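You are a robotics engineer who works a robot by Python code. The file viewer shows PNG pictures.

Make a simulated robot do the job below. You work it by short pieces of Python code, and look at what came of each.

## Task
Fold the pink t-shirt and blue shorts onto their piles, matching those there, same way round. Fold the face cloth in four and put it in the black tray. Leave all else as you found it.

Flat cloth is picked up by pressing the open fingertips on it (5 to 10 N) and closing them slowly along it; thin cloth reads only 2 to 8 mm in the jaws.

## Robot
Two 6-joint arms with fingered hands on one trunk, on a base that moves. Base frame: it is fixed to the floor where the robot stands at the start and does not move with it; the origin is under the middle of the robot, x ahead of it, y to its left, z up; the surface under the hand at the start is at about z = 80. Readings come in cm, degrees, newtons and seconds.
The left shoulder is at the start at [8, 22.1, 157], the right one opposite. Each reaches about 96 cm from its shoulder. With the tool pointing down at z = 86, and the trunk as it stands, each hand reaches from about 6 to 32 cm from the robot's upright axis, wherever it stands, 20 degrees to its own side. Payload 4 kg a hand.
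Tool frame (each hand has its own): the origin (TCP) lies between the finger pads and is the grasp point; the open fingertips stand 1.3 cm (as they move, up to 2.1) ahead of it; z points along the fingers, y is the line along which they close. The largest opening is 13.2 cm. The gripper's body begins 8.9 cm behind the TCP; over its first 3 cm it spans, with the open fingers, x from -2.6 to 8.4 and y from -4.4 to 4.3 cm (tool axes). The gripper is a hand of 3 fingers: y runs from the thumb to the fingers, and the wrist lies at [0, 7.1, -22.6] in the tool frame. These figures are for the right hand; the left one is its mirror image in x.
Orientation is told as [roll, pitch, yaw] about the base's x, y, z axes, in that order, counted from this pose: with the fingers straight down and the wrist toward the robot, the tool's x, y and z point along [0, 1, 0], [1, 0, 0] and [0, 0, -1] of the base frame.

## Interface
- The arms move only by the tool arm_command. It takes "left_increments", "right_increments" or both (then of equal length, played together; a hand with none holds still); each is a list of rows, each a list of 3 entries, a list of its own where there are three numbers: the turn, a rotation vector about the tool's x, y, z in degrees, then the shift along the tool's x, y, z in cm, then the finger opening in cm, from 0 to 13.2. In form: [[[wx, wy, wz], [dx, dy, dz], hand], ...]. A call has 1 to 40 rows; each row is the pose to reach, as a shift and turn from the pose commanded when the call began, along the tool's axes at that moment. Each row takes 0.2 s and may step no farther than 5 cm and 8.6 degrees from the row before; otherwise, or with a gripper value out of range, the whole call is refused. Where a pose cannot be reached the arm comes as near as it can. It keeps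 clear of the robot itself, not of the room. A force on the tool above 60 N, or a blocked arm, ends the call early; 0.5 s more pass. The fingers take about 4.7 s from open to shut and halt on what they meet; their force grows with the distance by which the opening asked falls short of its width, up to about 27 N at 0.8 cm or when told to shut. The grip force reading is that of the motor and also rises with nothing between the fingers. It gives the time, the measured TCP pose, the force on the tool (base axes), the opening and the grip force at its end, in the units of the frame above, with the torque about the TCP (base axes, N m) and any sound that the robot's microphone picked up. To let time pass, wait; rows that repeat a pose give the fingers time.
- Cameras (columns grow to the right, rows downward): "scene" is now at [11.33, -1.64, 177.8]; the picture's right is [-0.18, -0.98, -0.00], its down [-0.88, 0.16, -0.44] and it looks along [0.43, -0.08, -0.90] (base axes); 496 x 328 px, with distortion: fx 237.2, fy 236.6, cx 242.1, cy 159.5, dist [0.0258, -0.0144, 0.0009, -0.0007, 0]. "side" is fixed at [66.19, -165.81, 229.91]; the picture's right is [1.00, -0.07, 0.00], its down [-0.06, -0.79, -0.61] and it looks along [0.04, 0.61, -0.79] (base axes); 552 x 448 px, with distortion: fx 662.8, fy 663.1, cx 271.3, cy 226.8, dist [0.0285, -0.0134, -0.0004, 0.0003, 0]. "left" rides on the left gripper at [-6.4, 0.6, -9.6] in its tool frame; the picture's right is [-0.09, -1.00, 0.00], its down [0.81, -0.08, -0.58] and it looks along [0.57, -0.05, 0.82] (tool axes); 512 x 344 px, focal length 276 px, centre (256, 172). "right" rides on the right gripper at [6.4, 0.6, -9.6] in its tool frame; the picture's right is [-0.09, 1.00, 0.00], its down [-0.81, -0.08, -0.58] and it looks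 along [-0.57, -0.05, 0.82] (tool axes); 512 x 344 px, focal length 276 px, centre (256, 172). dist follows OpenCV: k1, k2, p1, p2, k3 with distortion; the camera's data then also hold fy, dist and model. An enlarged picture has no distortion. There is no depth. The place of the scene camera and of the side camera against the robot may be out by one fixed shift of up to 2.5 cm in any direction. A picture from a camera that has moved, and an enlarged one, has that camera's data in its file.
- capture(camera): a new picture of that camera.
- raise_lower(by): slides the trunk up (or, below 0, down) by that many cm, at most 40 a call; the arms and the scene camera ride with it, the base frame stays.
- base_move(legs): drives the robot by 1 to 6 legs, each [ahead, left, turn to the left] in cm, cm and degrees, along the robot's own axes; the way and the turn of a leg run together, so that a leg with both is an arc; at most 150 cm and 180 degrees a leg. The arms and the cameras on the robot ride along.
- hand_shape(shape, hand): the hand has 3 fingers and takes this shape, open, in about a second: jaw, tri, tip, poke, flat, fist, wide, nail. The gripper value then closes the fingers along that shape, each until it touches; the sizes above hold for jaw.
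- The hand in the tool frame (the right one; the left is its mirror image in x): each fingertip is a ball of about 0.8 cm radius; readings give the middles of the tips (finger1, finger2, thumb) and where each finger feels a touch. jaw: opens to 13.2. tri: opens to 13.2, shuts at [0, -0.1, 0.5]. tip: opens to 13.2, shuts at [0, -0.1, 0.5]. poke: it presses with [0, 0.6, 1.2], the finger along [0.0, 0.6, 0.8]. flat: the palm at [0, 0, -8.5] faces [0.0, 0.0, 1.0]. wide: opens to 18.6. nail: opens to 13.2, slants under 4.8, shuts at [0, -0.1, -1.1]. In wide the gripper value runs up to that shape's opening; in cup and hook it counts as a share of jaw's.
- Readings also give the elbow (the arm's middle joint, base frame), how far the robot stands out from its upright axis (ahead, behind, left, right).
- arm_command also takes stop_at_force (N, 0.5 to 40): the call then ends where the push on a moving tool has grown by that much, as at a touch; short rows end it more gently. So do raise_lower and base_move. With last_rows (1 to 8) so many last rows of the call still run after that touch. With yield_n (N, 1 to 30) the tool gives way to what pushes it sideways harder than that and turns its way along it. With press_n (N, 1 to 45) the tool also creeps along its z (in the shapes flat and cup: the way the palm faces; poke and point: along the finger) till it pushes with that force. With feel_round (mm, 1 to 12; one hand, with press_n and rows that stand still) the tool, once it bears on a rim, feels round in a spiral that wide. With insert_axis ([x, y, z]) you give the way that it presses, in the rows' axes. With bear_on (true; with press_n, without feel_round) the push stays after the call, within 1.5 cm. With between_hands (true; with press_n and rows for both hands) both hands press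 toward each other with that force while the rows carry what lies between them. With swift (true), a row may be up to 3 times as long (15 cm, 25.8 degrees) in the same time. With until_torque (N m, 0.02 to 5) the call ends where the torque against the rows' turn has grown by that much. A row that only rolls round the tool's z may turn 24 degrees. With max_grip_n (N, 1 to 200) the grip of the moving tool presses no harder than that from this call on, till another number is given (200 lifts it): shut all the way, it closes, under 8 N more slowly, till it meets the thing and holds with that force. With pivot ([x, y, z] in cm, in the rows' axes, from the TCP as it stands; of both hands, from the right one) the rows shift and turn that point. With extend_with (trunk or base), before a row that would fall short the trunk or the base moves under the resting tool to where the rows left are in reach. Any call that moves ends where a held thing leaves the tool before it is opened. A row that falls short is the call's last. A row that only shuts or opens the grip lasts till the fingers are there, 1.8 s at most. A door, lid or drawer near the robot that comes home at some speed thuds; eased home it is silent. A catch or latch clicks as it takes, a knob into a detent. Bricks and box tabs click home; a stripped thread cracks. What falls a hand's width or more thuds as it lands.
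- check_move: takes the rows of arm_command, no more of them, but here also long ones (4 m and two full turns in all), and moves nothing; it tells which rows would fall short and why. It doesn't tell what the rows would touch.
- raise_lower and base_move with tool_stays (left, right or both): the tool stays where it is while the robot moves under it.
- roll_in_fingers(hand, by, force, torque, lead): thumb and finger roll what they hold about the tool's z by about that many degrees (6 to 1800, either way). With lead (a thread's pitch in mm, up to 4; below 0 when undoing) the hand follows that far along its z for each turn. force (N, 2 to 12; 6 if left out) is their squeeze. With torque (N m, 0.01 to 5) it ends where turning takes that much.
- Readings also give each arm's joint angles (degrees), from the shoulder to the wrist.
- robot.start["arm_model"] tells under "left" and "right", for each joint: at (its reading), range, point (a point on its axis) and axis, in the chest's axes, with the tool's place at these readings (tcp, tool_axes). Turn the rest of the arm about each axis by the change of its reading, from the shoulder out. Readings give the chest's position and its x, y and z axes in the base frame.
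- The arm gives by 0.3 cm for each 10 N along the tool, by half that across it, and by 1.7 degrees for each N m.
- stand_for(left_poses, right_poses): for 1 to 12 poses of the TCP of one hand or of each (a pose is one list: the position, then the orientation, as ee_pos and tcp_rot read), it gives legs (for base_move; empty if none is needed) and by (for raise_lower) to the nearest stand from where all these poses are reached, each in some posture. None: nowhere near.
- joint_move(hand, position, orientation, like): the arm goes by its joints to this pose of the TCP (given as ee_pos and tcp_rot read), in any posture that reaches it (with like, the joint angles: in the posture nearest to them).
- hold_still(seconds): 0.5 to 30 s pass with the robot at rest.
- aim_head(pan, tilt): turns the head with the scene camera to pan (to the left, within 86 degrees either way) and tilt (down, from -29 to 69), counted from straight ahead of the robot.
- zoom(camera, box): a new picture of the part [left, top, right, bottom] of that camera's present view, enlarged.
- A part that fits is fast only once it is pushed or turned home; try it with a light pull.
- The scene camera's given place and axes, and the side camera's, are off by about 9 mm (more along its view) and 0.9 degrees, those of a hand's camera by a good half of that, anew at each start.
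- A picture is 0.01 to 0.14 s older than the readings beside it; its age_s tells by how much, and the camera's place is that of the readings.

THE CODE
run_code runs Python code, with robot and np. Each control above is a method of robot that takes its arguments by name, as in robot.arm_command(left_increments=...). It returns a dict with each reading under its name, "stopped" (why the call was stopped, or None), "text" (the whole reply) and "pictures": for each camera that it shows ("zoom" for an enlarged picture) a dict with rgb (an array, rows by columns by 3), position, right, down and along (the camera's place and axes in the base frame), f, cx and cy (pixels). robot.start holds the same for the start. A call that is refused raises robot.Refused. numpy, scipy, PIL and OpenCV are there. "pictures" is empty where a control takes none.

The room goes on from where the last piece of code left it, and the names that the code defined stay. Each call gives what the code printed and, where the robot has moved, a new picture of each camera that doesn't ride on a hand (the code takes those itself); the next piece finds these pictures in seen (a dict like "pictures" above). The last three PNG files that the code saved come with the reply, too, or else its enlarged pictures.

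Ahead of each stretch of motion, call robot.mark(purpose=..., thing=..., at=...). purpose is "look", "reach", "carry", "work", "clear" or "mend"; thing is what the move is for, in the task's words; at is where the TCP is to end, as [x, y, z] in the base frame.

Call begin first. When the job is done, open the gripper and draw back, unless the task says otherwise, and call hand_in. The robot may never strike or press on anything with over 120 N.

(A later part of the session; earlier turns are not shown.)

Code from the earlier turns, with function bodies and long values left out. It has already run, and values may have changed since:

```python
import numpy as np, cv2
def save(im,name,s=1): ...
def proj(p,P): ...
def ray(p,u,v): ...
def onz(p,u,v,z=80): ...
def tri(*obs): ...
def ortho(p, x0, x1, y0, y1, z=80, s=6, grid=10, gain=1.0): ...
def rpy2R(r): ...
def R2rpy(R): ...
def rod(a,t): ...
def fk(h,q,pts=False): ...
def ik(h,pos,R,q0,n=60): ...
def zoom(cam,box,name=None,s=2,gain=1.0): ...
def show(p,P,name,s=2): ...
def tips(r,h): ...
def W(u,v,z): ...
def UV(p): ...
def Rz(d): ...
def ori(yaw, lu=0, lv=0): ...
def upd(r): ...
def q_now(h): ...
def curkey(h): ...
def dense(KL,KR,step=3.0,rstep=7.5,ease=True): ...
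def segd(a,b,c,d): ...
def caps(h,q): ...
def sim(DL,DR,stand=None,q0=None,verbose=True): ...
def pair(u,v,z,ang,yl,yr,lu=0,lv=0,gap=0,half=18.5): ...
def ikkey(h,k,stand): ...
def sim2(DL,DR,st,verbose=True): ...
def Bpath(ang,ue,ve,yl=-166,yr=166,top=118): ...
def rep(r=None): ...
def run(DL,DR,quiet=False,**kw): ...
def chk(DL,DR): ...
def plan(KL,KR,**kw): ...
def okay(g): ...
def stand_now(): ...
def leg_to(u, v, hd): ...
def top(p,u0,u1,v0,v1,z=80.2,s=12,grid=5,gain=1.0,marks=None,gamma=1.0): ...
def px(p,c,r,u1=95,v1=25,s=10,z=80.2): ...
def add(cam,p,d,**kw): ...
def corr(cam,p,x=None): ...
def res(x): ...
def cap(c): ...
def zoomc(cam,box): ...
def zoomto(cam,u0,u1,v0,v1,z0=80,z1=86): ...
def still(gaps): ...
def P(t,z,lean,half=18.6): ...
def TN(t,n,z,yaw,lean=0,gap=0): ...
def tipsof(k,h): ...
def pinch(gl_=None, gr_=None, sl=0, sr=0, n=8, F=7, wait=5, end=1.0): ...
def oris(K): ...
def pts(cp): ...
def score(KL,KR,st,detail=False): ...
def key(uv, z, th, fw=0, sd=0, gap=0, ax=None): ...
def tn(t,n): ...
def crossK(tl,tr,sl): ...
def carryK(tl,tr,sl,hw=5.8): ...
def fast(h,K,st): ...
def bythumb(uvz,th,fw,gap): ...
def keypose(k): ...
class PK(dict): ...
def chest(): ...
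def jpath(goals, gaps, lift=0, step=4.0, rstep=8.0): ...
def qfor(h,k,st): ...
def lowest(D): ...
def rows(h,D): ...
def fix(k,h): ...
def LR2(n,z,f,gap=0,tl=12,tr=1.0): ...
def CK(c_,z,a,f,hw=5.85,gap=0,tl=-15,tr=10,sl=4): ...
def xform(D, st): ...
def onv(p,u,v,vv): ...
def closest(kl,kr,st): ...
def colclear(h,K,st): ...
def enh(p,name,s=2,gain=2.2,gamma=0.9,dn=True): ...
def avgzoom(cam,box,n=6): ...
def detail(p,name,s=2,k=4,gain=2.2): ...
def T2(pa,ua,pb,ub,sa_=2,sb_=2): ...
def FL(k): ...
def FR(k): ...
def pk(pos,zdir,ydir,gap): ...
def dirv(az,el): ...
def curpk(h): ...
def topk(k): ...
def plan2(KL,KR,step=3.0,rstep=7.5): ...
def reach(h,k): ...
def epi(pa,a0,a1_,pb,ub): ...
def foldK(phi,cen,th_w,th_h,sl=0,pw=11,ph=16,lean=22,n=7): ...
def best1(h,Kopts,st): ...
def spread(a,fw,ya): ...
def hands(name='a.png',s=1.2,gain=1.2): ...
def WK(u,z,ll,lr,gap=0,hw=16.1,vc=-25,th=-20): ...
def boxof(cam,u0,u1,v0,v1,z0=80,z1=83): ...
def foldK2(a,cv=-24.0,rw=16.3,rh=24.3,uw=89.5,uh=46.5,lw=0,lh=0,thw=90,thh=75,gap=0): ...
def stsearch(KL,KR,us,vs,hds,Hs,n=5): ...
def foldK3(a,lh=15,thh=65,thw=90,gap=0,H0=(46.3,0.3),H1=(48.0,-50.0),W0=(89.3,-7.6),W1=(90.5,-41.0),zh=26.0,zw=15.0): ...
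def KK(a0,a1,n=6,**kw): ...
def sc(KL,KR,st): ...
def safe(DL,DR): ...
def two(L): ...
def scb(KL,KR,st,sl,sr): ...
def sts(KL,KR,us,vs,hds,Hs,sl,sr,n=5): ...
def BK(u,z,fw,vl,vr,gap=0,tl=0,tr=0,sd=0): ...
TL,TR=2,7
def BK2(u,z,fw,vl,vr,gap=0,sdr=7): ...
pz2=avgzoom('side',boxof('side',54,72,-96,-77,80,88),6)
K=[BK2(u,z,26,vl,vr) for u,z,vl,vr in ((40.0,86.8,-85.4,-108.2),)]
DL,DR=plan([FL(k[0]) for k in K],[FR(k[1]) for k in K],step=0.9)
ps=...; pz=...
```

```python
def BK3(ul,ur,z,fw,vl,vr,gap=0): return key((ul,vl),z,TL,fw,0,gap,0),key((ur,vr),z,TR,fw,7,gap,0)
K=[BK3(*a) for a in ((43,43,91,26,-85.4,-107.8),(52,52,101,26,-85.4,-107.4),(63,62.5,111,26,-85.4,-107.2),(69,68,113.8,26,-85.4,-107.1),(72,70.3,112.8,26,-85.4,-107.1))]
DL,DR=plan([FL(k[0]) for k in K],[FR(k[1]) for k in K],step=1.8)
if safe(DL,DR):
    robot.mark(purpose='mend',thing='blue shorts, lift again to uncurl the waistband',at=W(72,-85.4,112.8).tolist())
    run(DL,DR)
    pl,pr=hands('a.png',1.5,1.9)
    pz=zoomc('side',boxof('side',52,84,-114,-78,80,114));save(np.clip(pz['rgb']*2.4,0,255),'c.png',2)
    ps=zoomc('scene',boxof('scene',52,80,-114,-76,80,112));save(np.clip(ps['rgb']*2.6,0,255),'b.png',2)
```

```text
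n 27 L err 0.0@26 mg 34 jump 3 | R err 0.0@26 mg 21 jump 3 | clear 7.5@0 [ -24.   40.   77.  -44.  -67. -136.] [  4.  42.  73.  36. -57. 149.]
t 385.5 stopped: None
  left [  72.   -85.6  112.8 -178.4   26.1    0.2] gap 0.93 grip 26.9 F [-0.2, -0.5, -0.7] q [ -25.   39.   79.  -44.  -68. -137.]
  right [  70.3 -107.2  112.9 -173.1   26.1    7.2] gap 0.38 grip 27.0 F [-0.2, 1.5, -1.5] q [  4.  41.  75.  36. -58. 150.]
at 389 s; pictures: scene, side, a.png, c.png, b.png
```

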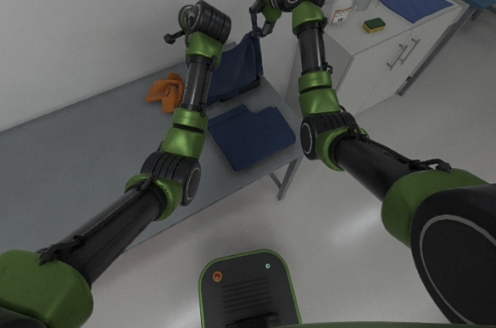

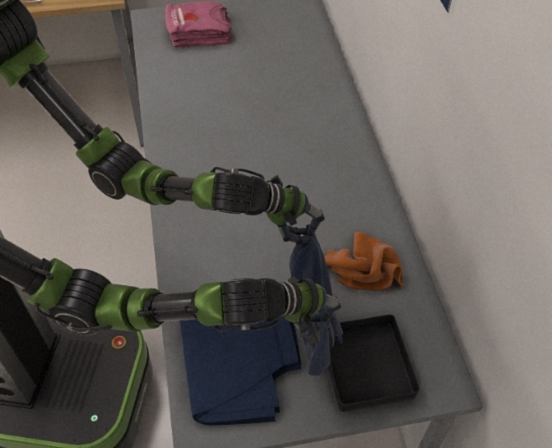

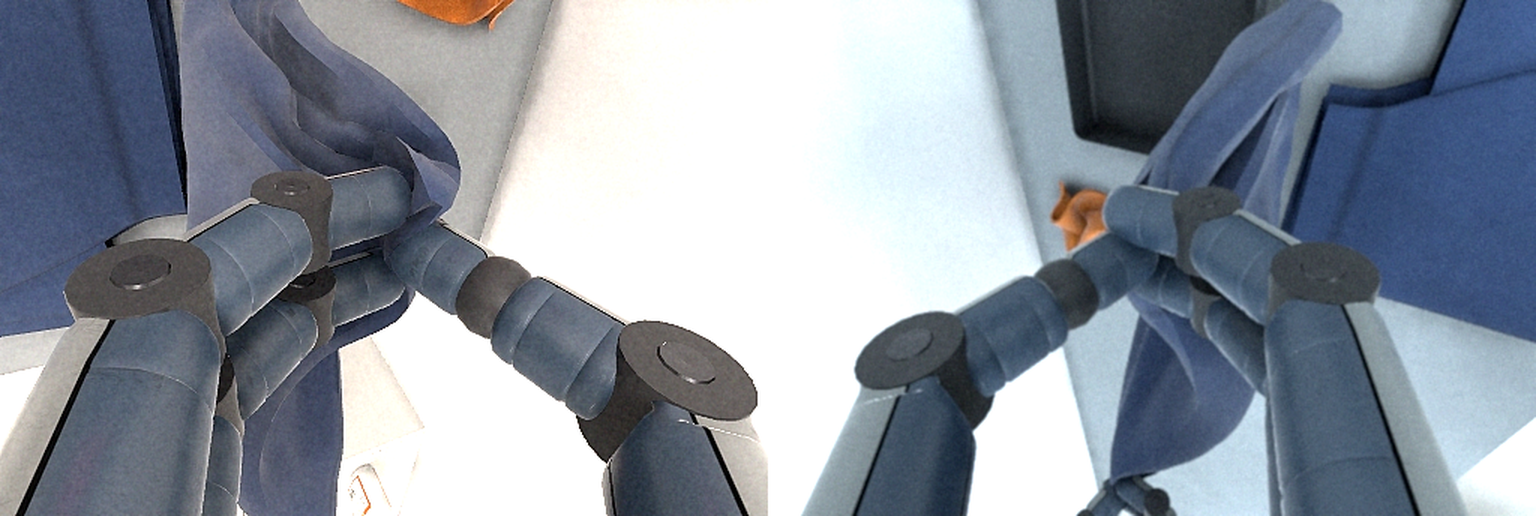

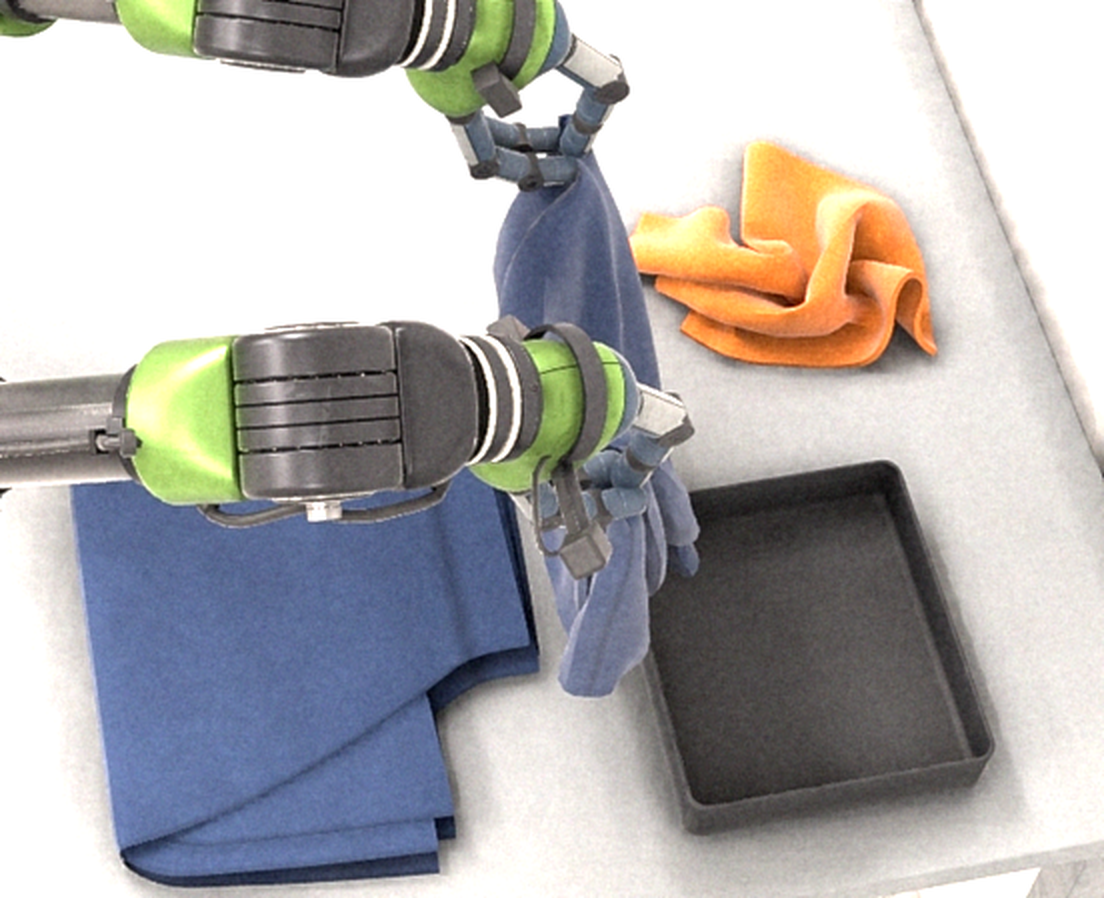

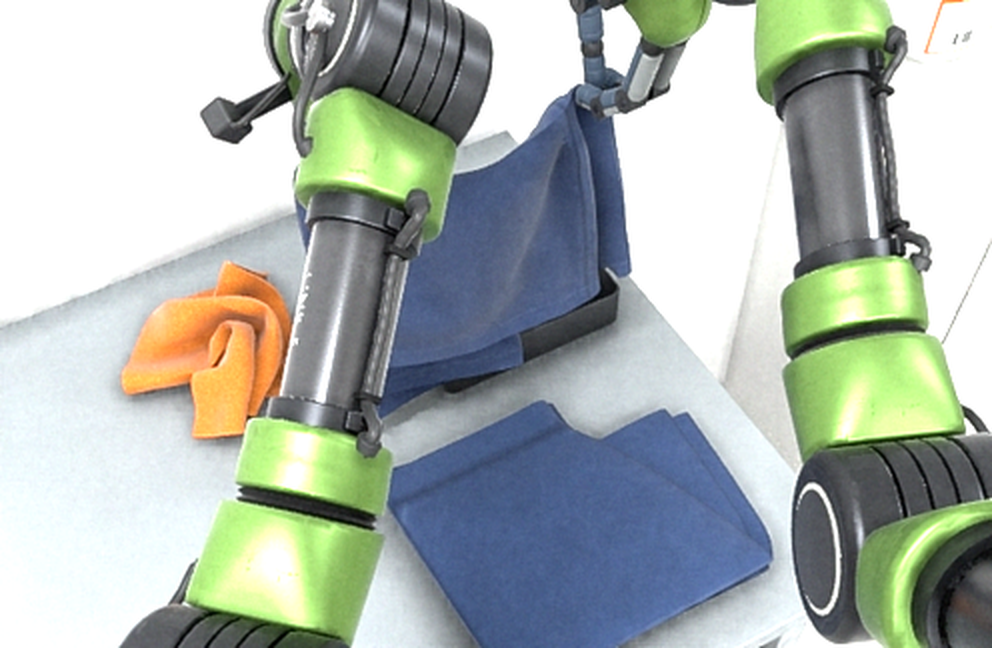

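```python
K=[BK3(*a) for a in ((71.8,70.2,108.6,26,-85.4,-107.1),(70.5,69.0,107.0,26,-85.4,-107.1),(67.3,66.0,105.0,26,-85.4,-107.1),(65.0,64.0,102.3,26,-85.4,-107.1))]
DL,DR=plan([FL(k[0]) for k in K],[FR(k[1]) for k in K],step=1.2)
if safe(DL,DR):
    robot.mark(purpose='carry',thing='blue shorts, onto their pile',at=W(41.2,-85.4,86).tolist())
    run(DL,DR)
    pl,pr=hands('a.png',1.5,1.9)
    pz=zoomc('side',boxof('side',52,80,-114,-78,80,104));save(np.clip(pz['rgb']*2.4,0,255),'c.png',2)
    ps=zoomc('scene',boxof('scene',52,80,-114,-76,80,104));save(np.clip(ps['rgb']*2.6,0,255),'b.png',2)
```

```text
n 14 L err 0.0@0 mg 36 jump 1 | R err 0.0@0 mg 23 jump 2 | clear 10.0@0 [ -30.   27.   81.  -51.  -65. -126.] [  7.  28.  80.  41. -53. 141.]
t 392.2 stopped: None
  left [  65.   -85.4  102.3 -177.9   25.7   -0.1] gap 0.93 grip 27.4 F [-0.3, -0.7, 0.3] q [ -30.   27.   82.  -50.  -65. -126.]
  right [  64.  -107.1  102.3 -173.    25.8    6.9] gap 0.38 grip 27.4 F [0.2, 1.3, -1.4] q [  6.  27.  81.  40. -54. 142.]
at 393 s; pictures: scene, side, a.png, c.png, b.png
```

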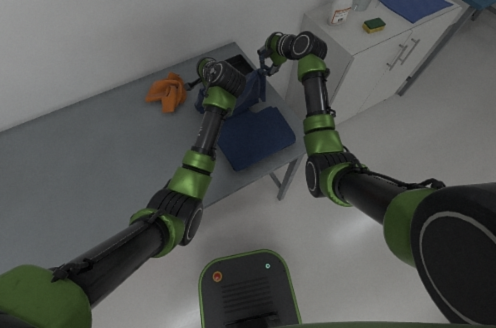

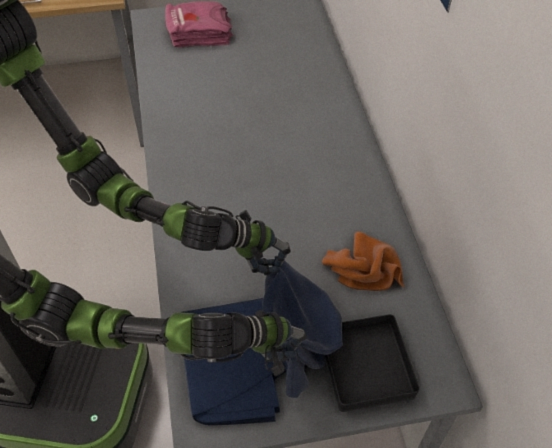

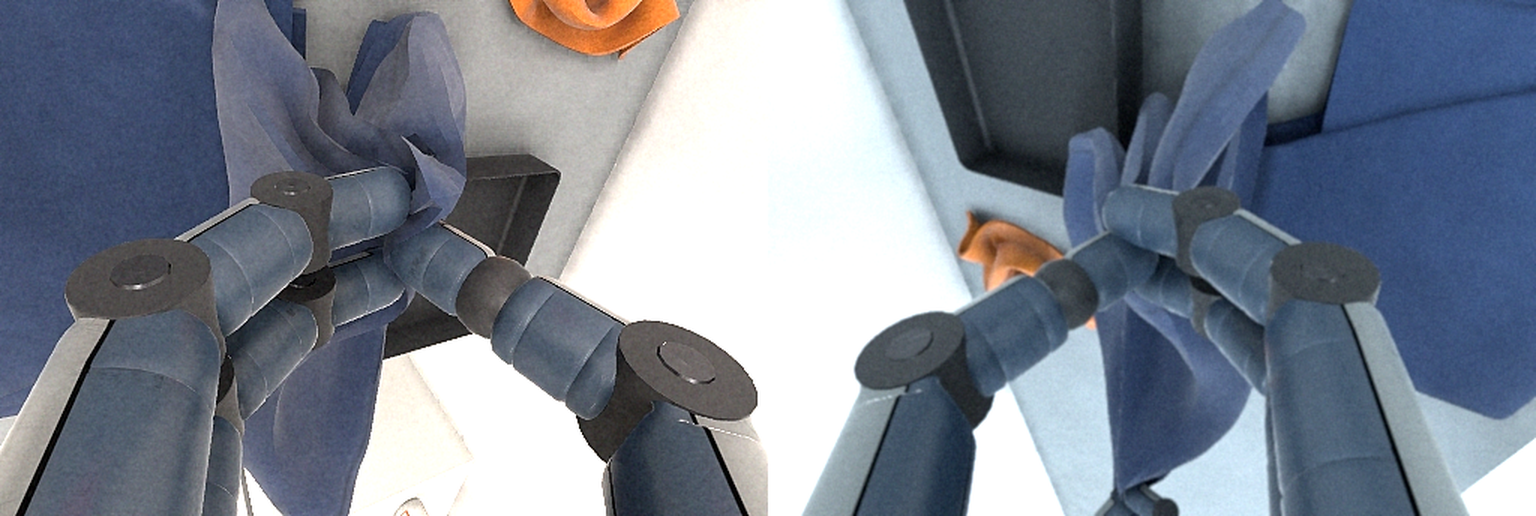

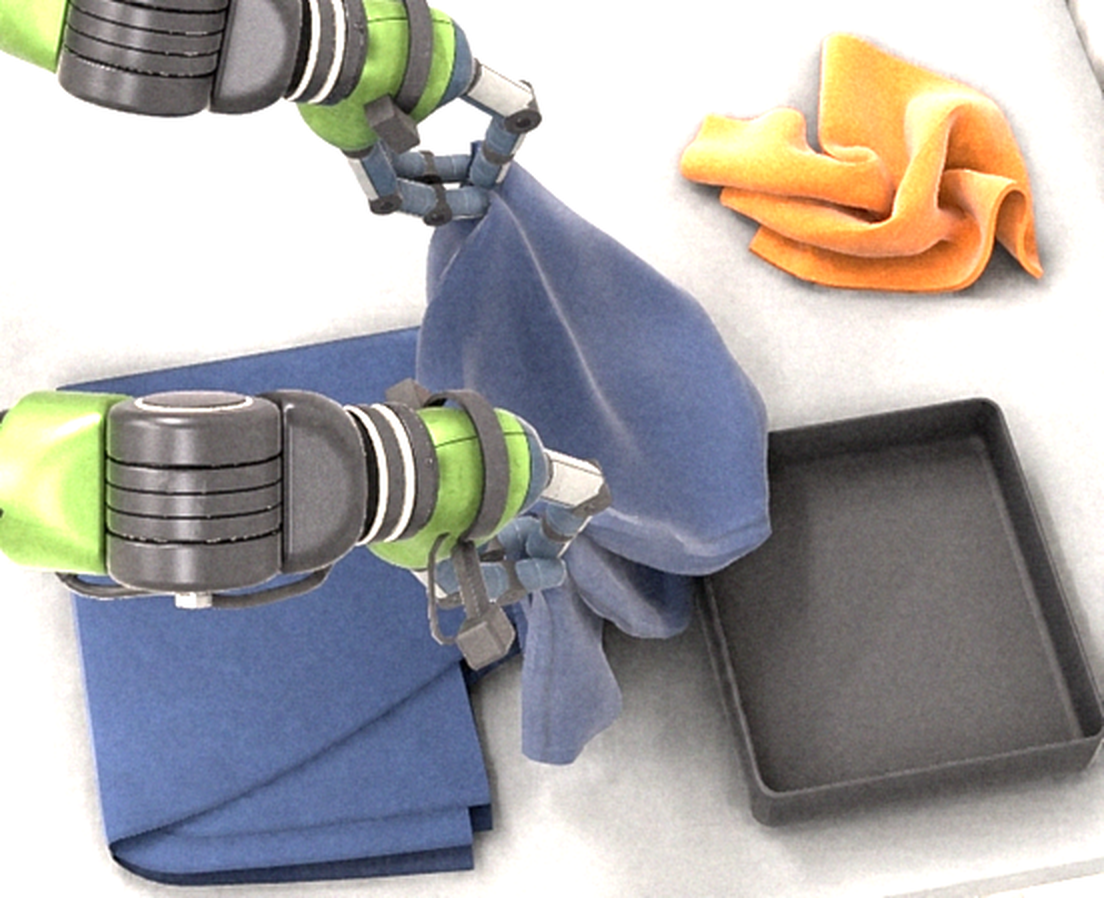

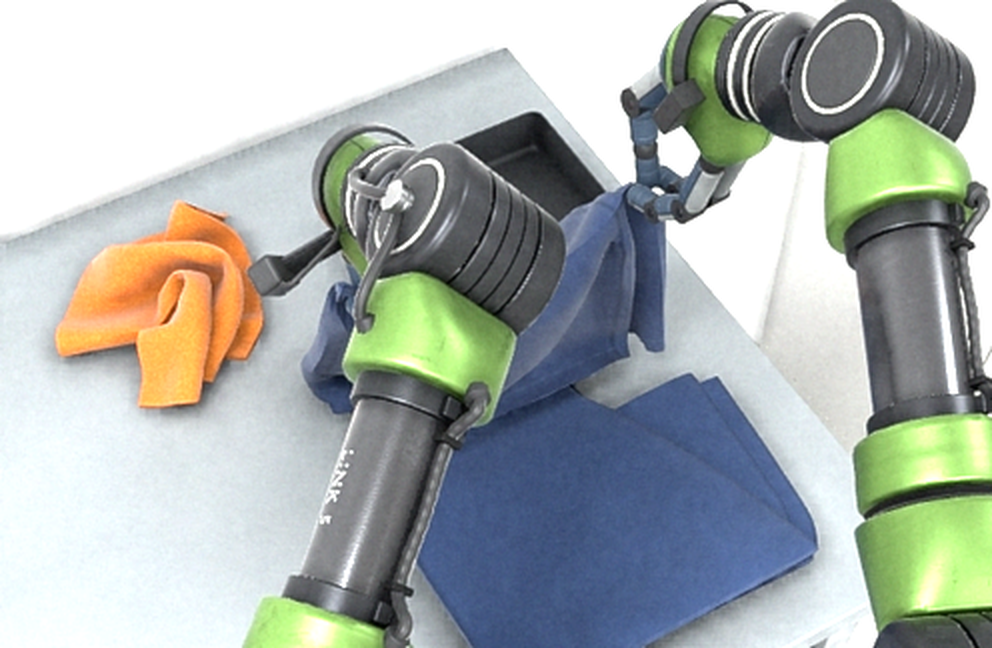

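```python
K=[BK3(*a) for a in ((63.3,62.6,100.4,26,-85.4,-107.1),(59.3,59,97.6,26,-85.4,-107.2),(52.5,52.5,93.3,26,-85.4,-107.4),(46,46,89.5,26,-85.4,-107.8),(42.3,42.3,87.5,26,-85.4,-108.1))]
DL,DR=plan([FL(k[0]) for k in K],[FR(k[1]) for k in K],step=1.5)
if safe(DL,DR):
    run(DL,DR)
    pl,pr=hands('a.png',1.5,1.9)
    pz=avgzoom('side',boxof('side',34,78,-118,-76,80,90),3);save(np.clip(pz['rgb']*2.4,0,255),'c.png',1.8)
    ps=avgzoom('scene',boxof('scene',34,78,-118,-76,80,90),3)
    save(np.hstack([top(pz,36,76,-118,-76,z=84,s=16,gain=2.4,grid=5),top(ps,36,76,-118,-76,z=84,s=16,gain=2.6,grid=5)]),'b.png')
```

```text
n 21 L err 0.0@1 mg 39 jump 2 | R err 0.0@3 mg 31 jump 2 | clear 8.0@20 [-53.   7.  85. -65. -76. -98.] [ 23.  -2.  95.  59. -56. 115.]
t 397.3 stopped: None
  left [  42.4  -85.4   87.4 -177.9   26.3    0.2] gap 0.93 grip 26.6 F [1.3, -0.9, 0.4] q [-53.   7.  85. -65. -76. -98.]
  right [  42.3 -108.    87.4 -173.    26.4    7.2] gap 0.35 grip 26.9 F [1.6, 1.4, -0.1] q [ 23.  -2.  95.  60. -56. 114.]
at 397 s; pictures: scene, side, a.png, c.png, b.png
```

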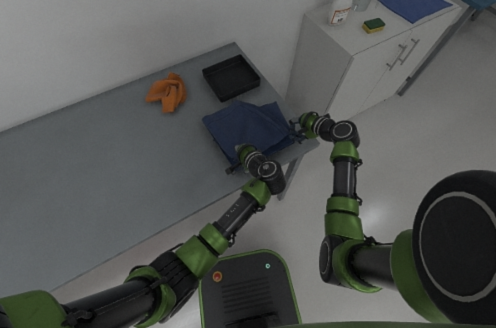

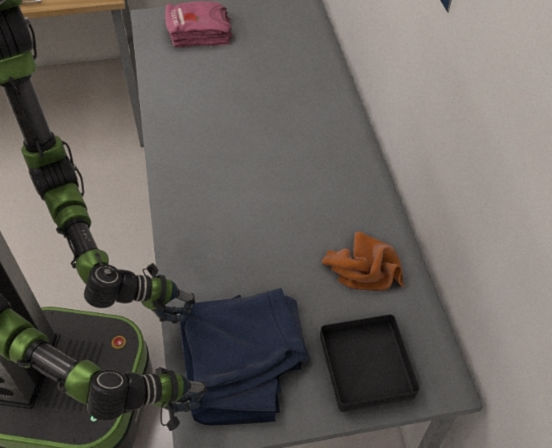

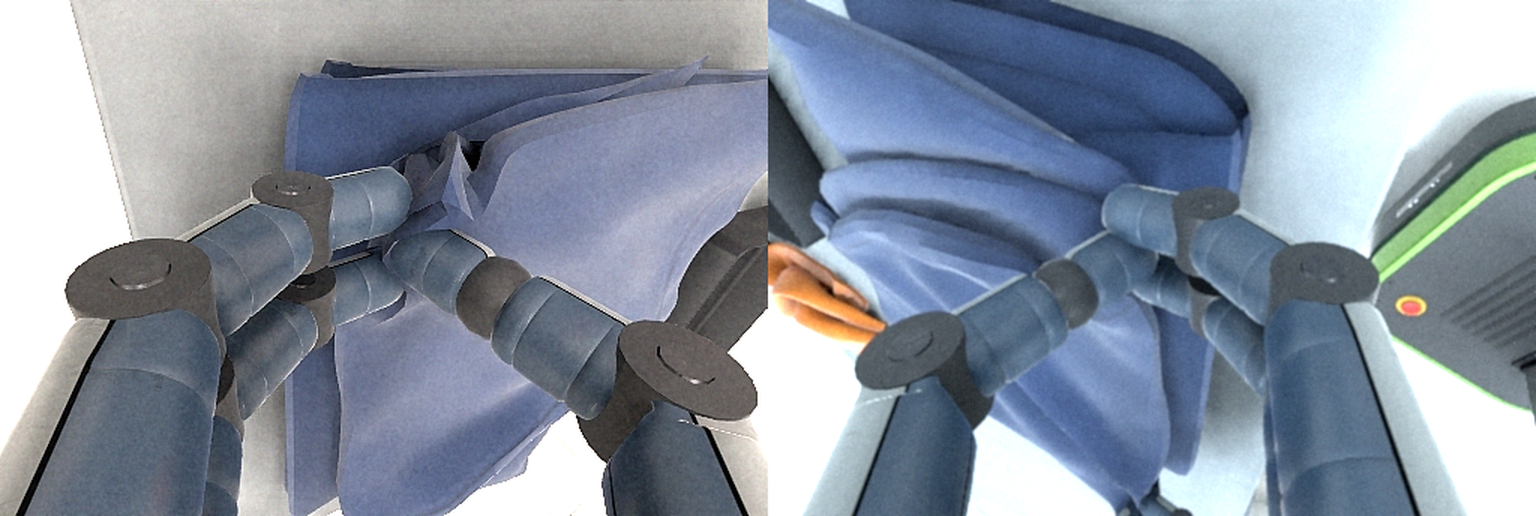

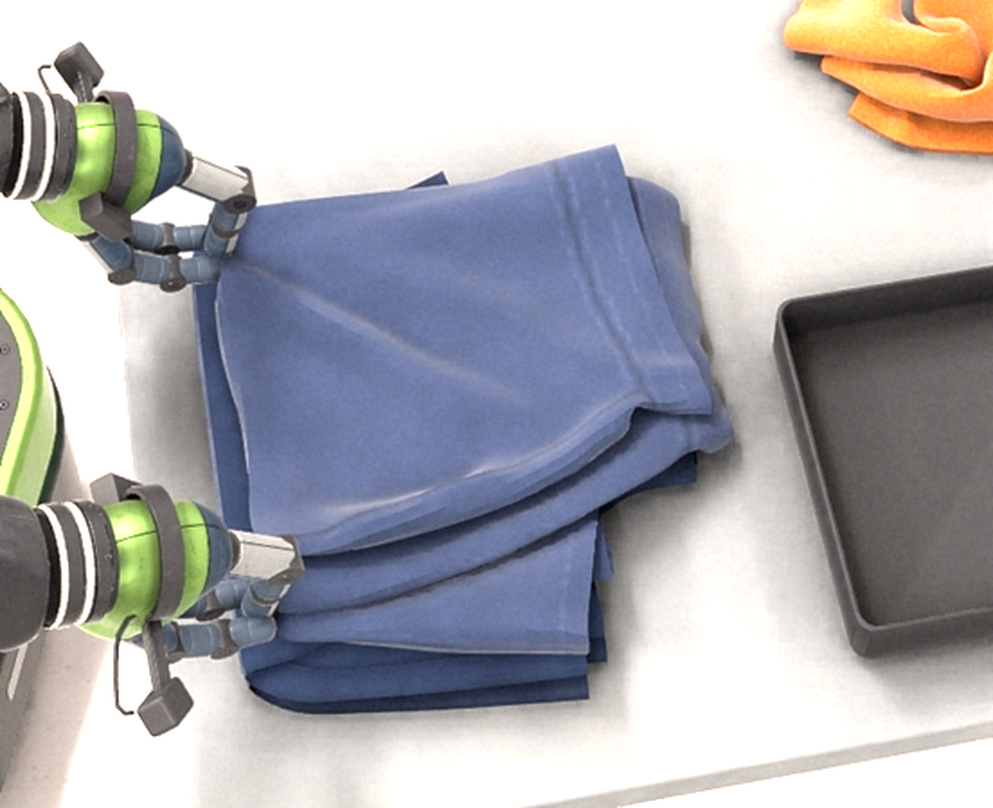

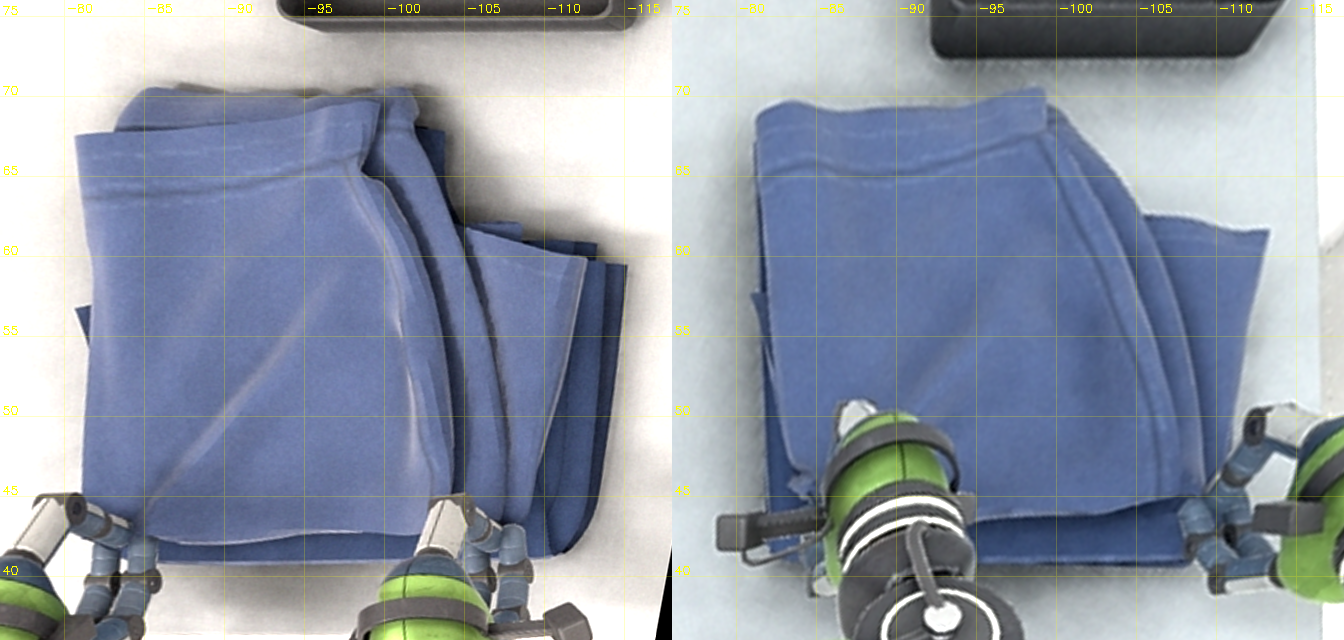

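```python
K=[BK3(*a) for a in ((40.8,40.5,86.8,26,-85.5,-108.4),(40.5,40.2,85.2,26,-85.5,-108.5))]
DL,DR=plan([FL(k[0]) for k in K],[FR(k[1]) for k in K],step=0.9)
if safe(DL,DR):
    run(DL,DR)
    pl,pr=hands('a.png',1.5,1.9)
    pz=avgzoom('side',boxof('side',34,78,-118,-76,80,90),3);save(np.clip(pz['rgb']*2.4,0,255),'c.png',1.8)
    ps=avgzoom('scene',boxof('scene',34,78,-118,-76,80,90),3)
    save(np.hstack([top(pz,36,76,-118,-76,z=84,s=16,gain=2.4,grid=5),top(ps,36,76,-118,-76,z=84,s=16,gain=2.6,grid=5)]),'b.png')
```

```text
n 7 L err 0.0@5 mg 38 jump 1 | R err 0.0@5 mg 52 jump 1 | clear 7.8@3 [-55.   7.  81. -66. -76. -93.] [ 25.  -3.  92.  62. -57. 109.]
t 399.1 stopped: None
  left [  40.5  -85.6   85.3 -177.8   25.6    0. ] gap 0.93 grip 27.0 F [0.1, 0.9, 1.7] q [-56.   6.  82. -65. -77. -94.]
  right [  40.2 -108.6   85.3 -173.1   25.8    7.1] gap 0.35 grip 26.5 F [1.2, 1.7, -0.2] q [ 25.  -4.  93.  62. -57. 110.]
at 399 s; pictures: scene, side, a.png, c.png, b.png
```

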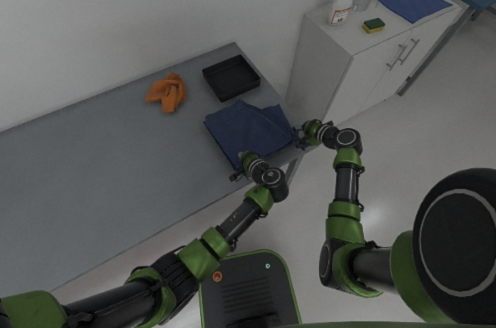

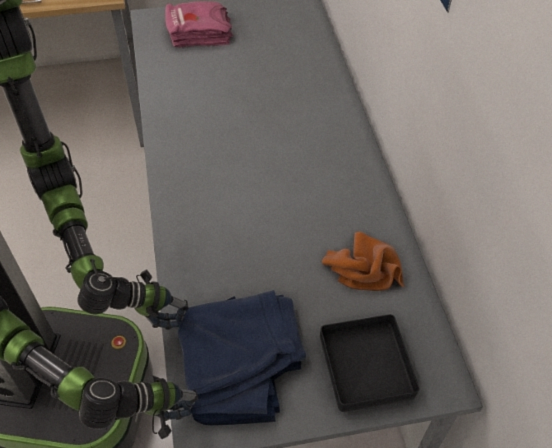

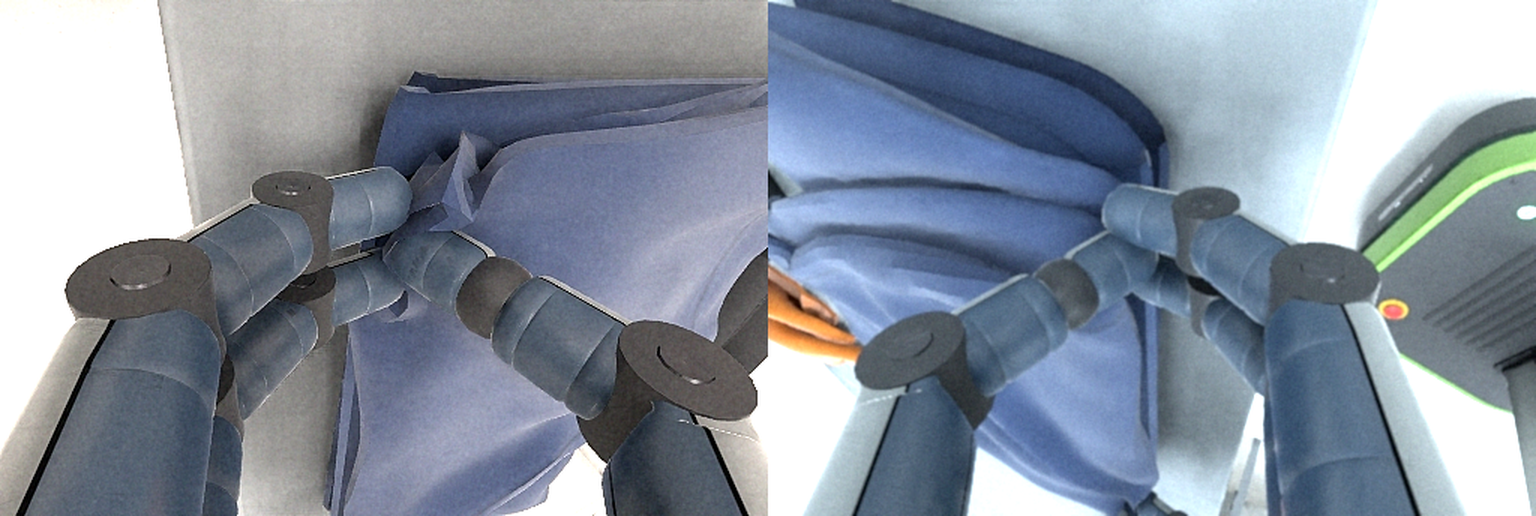

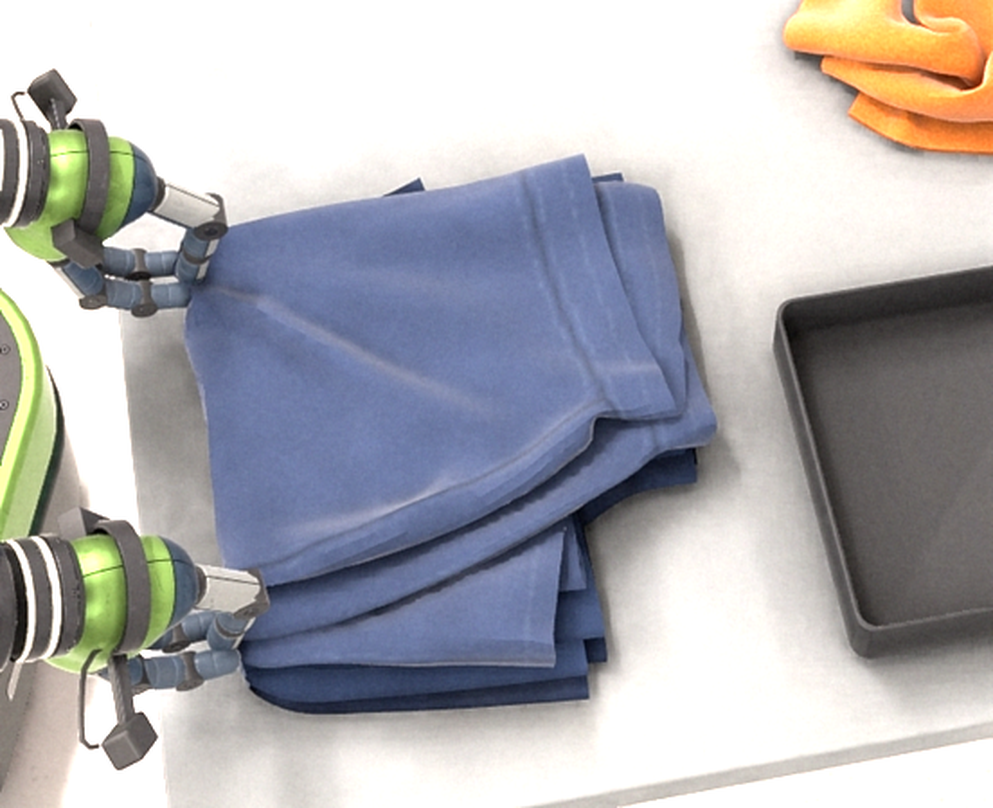

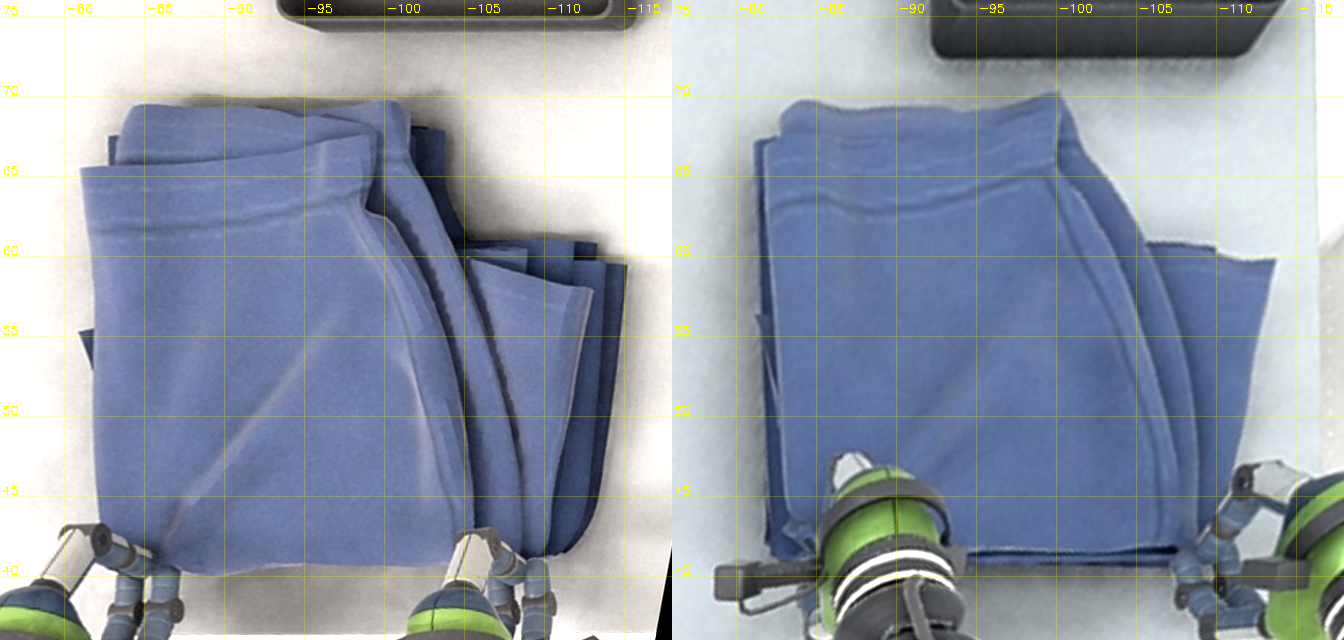

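```python
K=[BK3(40.5,40.2,85.4,24,-85.6,-108.6,1.8),BK3(40.3,40.0,85.9,20,-85.6,-108.6,3.4),BK3(38.8,38.5,90,18,-85.2,-108.2,4.0),BK3(40,39,98,14,-78,-102,4.0)]
DL,DR=plan([FL(k[0]) for k in K],[FR(k[1]) for k in K],step=3)
if safe(DL,DR):
    robot.mark(purpose='clear',thing='blue shorts',at=W(40,-78,98).tolist())
    run(DL,DR)
    pl,pr=hands('a.png',1.5,1.9)
    pz=avgzoom('side',boxof('side',34,78,-118,-76,80,90),3);save(np.clip(pz['rgb']*2.4,0,255),'c.png',1.8)
    ps=avgzoom('scene',boxof('scene',34,78,-118,-76,80,90),3)
    save(np.hstack([top(pz,36,76,-118,-76,z=84,s=16,gain=2.4,grid=5),top(ps,36,76,-118,-76,z=84,s=16,gain=2.6,grid=5)]),'b.png')
```

```text
n 12 L err 0.0@3 mg 26 jump 6 | R err 0.0@3 mg 27 jump 6 | clear 7.5@6 [ -47.    0.  116.  -48.  -89. -123.] [ 14.  -3. 119.  37. -74. 145.]
t 402.6 stopped: None
  left [  40.   -78.    98.  -178.4   14.2   -0.1] gap 3.97 grip 0.0 F [-0.4, 0.0, 0.3] q [ -47.   -0.  116.  -48.  -89. -123.]
  right [  39.  -101.9   97.9 -172.8   14.1    6.8] gap 3.94 grip 0.0 F [0.2, 0.8, -0.3] q [ 14.  -4. 120.  36. -74. 145.]
at 403 s; pictures: scene, side, a.png, c.png, b.png
```

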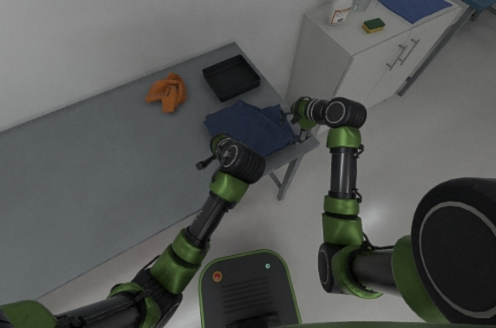

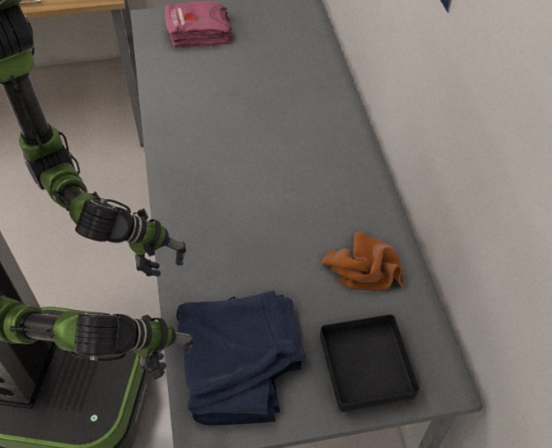

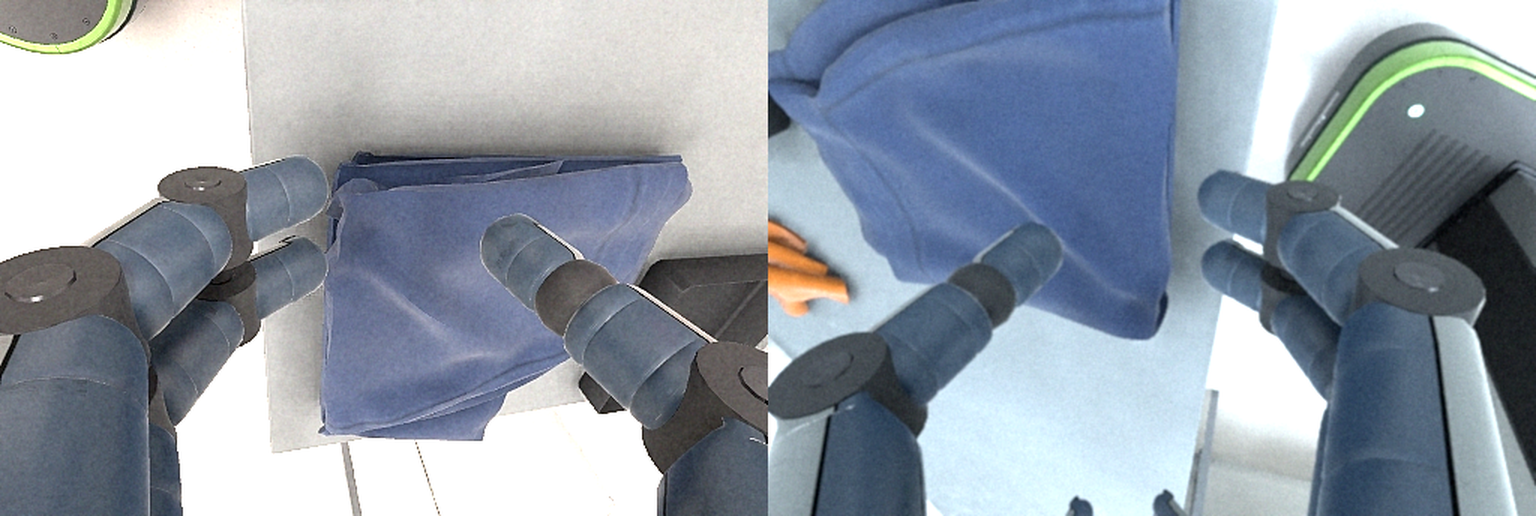

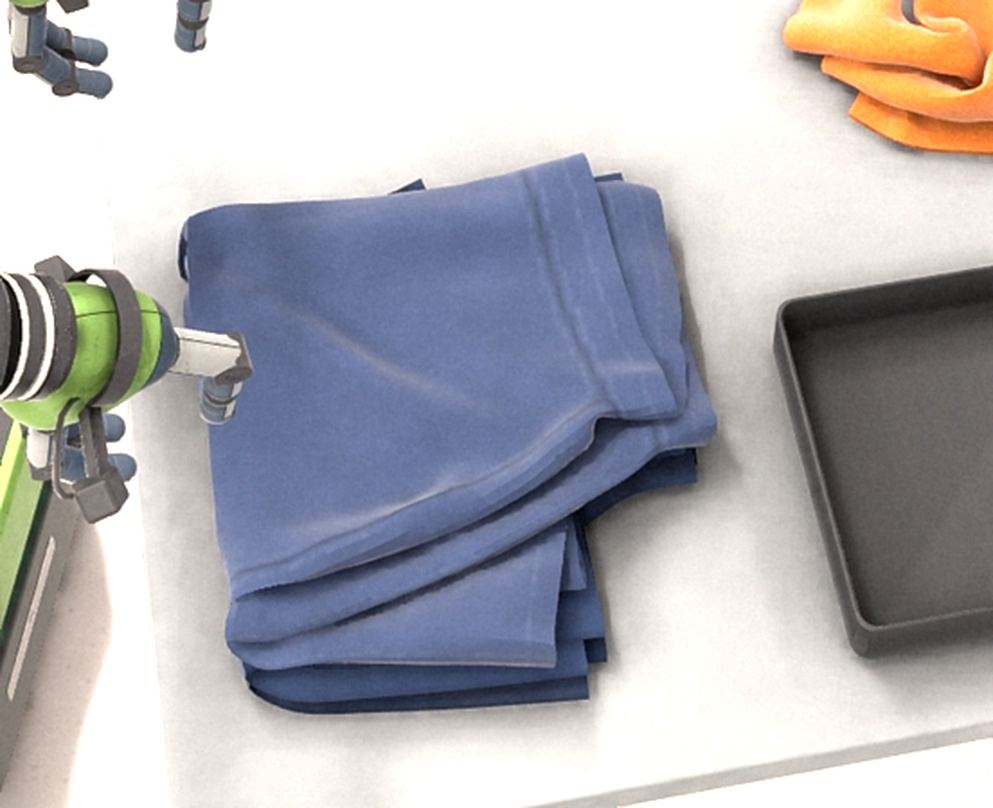

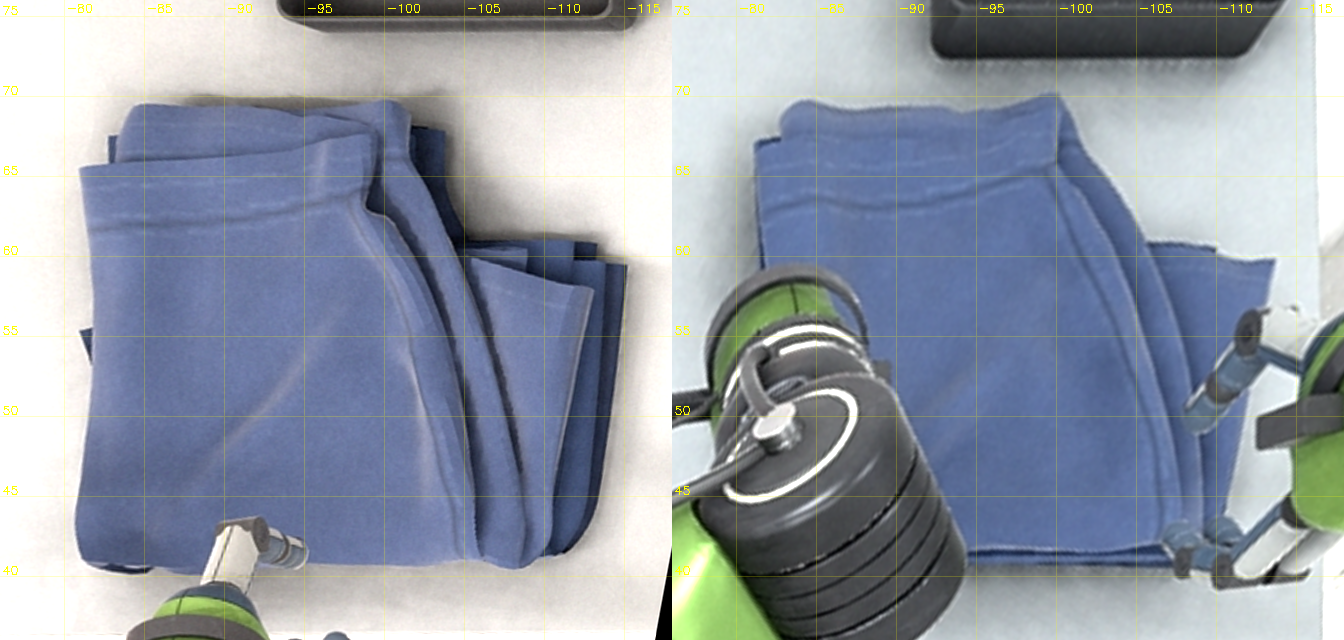

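```python
pzF=avgzoom('side',boxof('side',77,104,-88,-62,80,88),8);save(np.clip(pzF['rgb']*1.7,0,255),'a.png',2)
psF=avgzoom('scene',boxof('scene',77,104,-88,-62,80,88),8);save(np.clip(psF['rgb']*1.9,0,255),'b.png',2)
save(np.hstack([top(pzF,76,104,-90,-62,z=81,s=24,gain=1.7,grid=2),top(psF,76,104,-90,-62,z=81,s=24,gain=1.9,grid=2)]),'c.png')
```

```text
at 403 s; pictures: a.png, b.png, c.png
```

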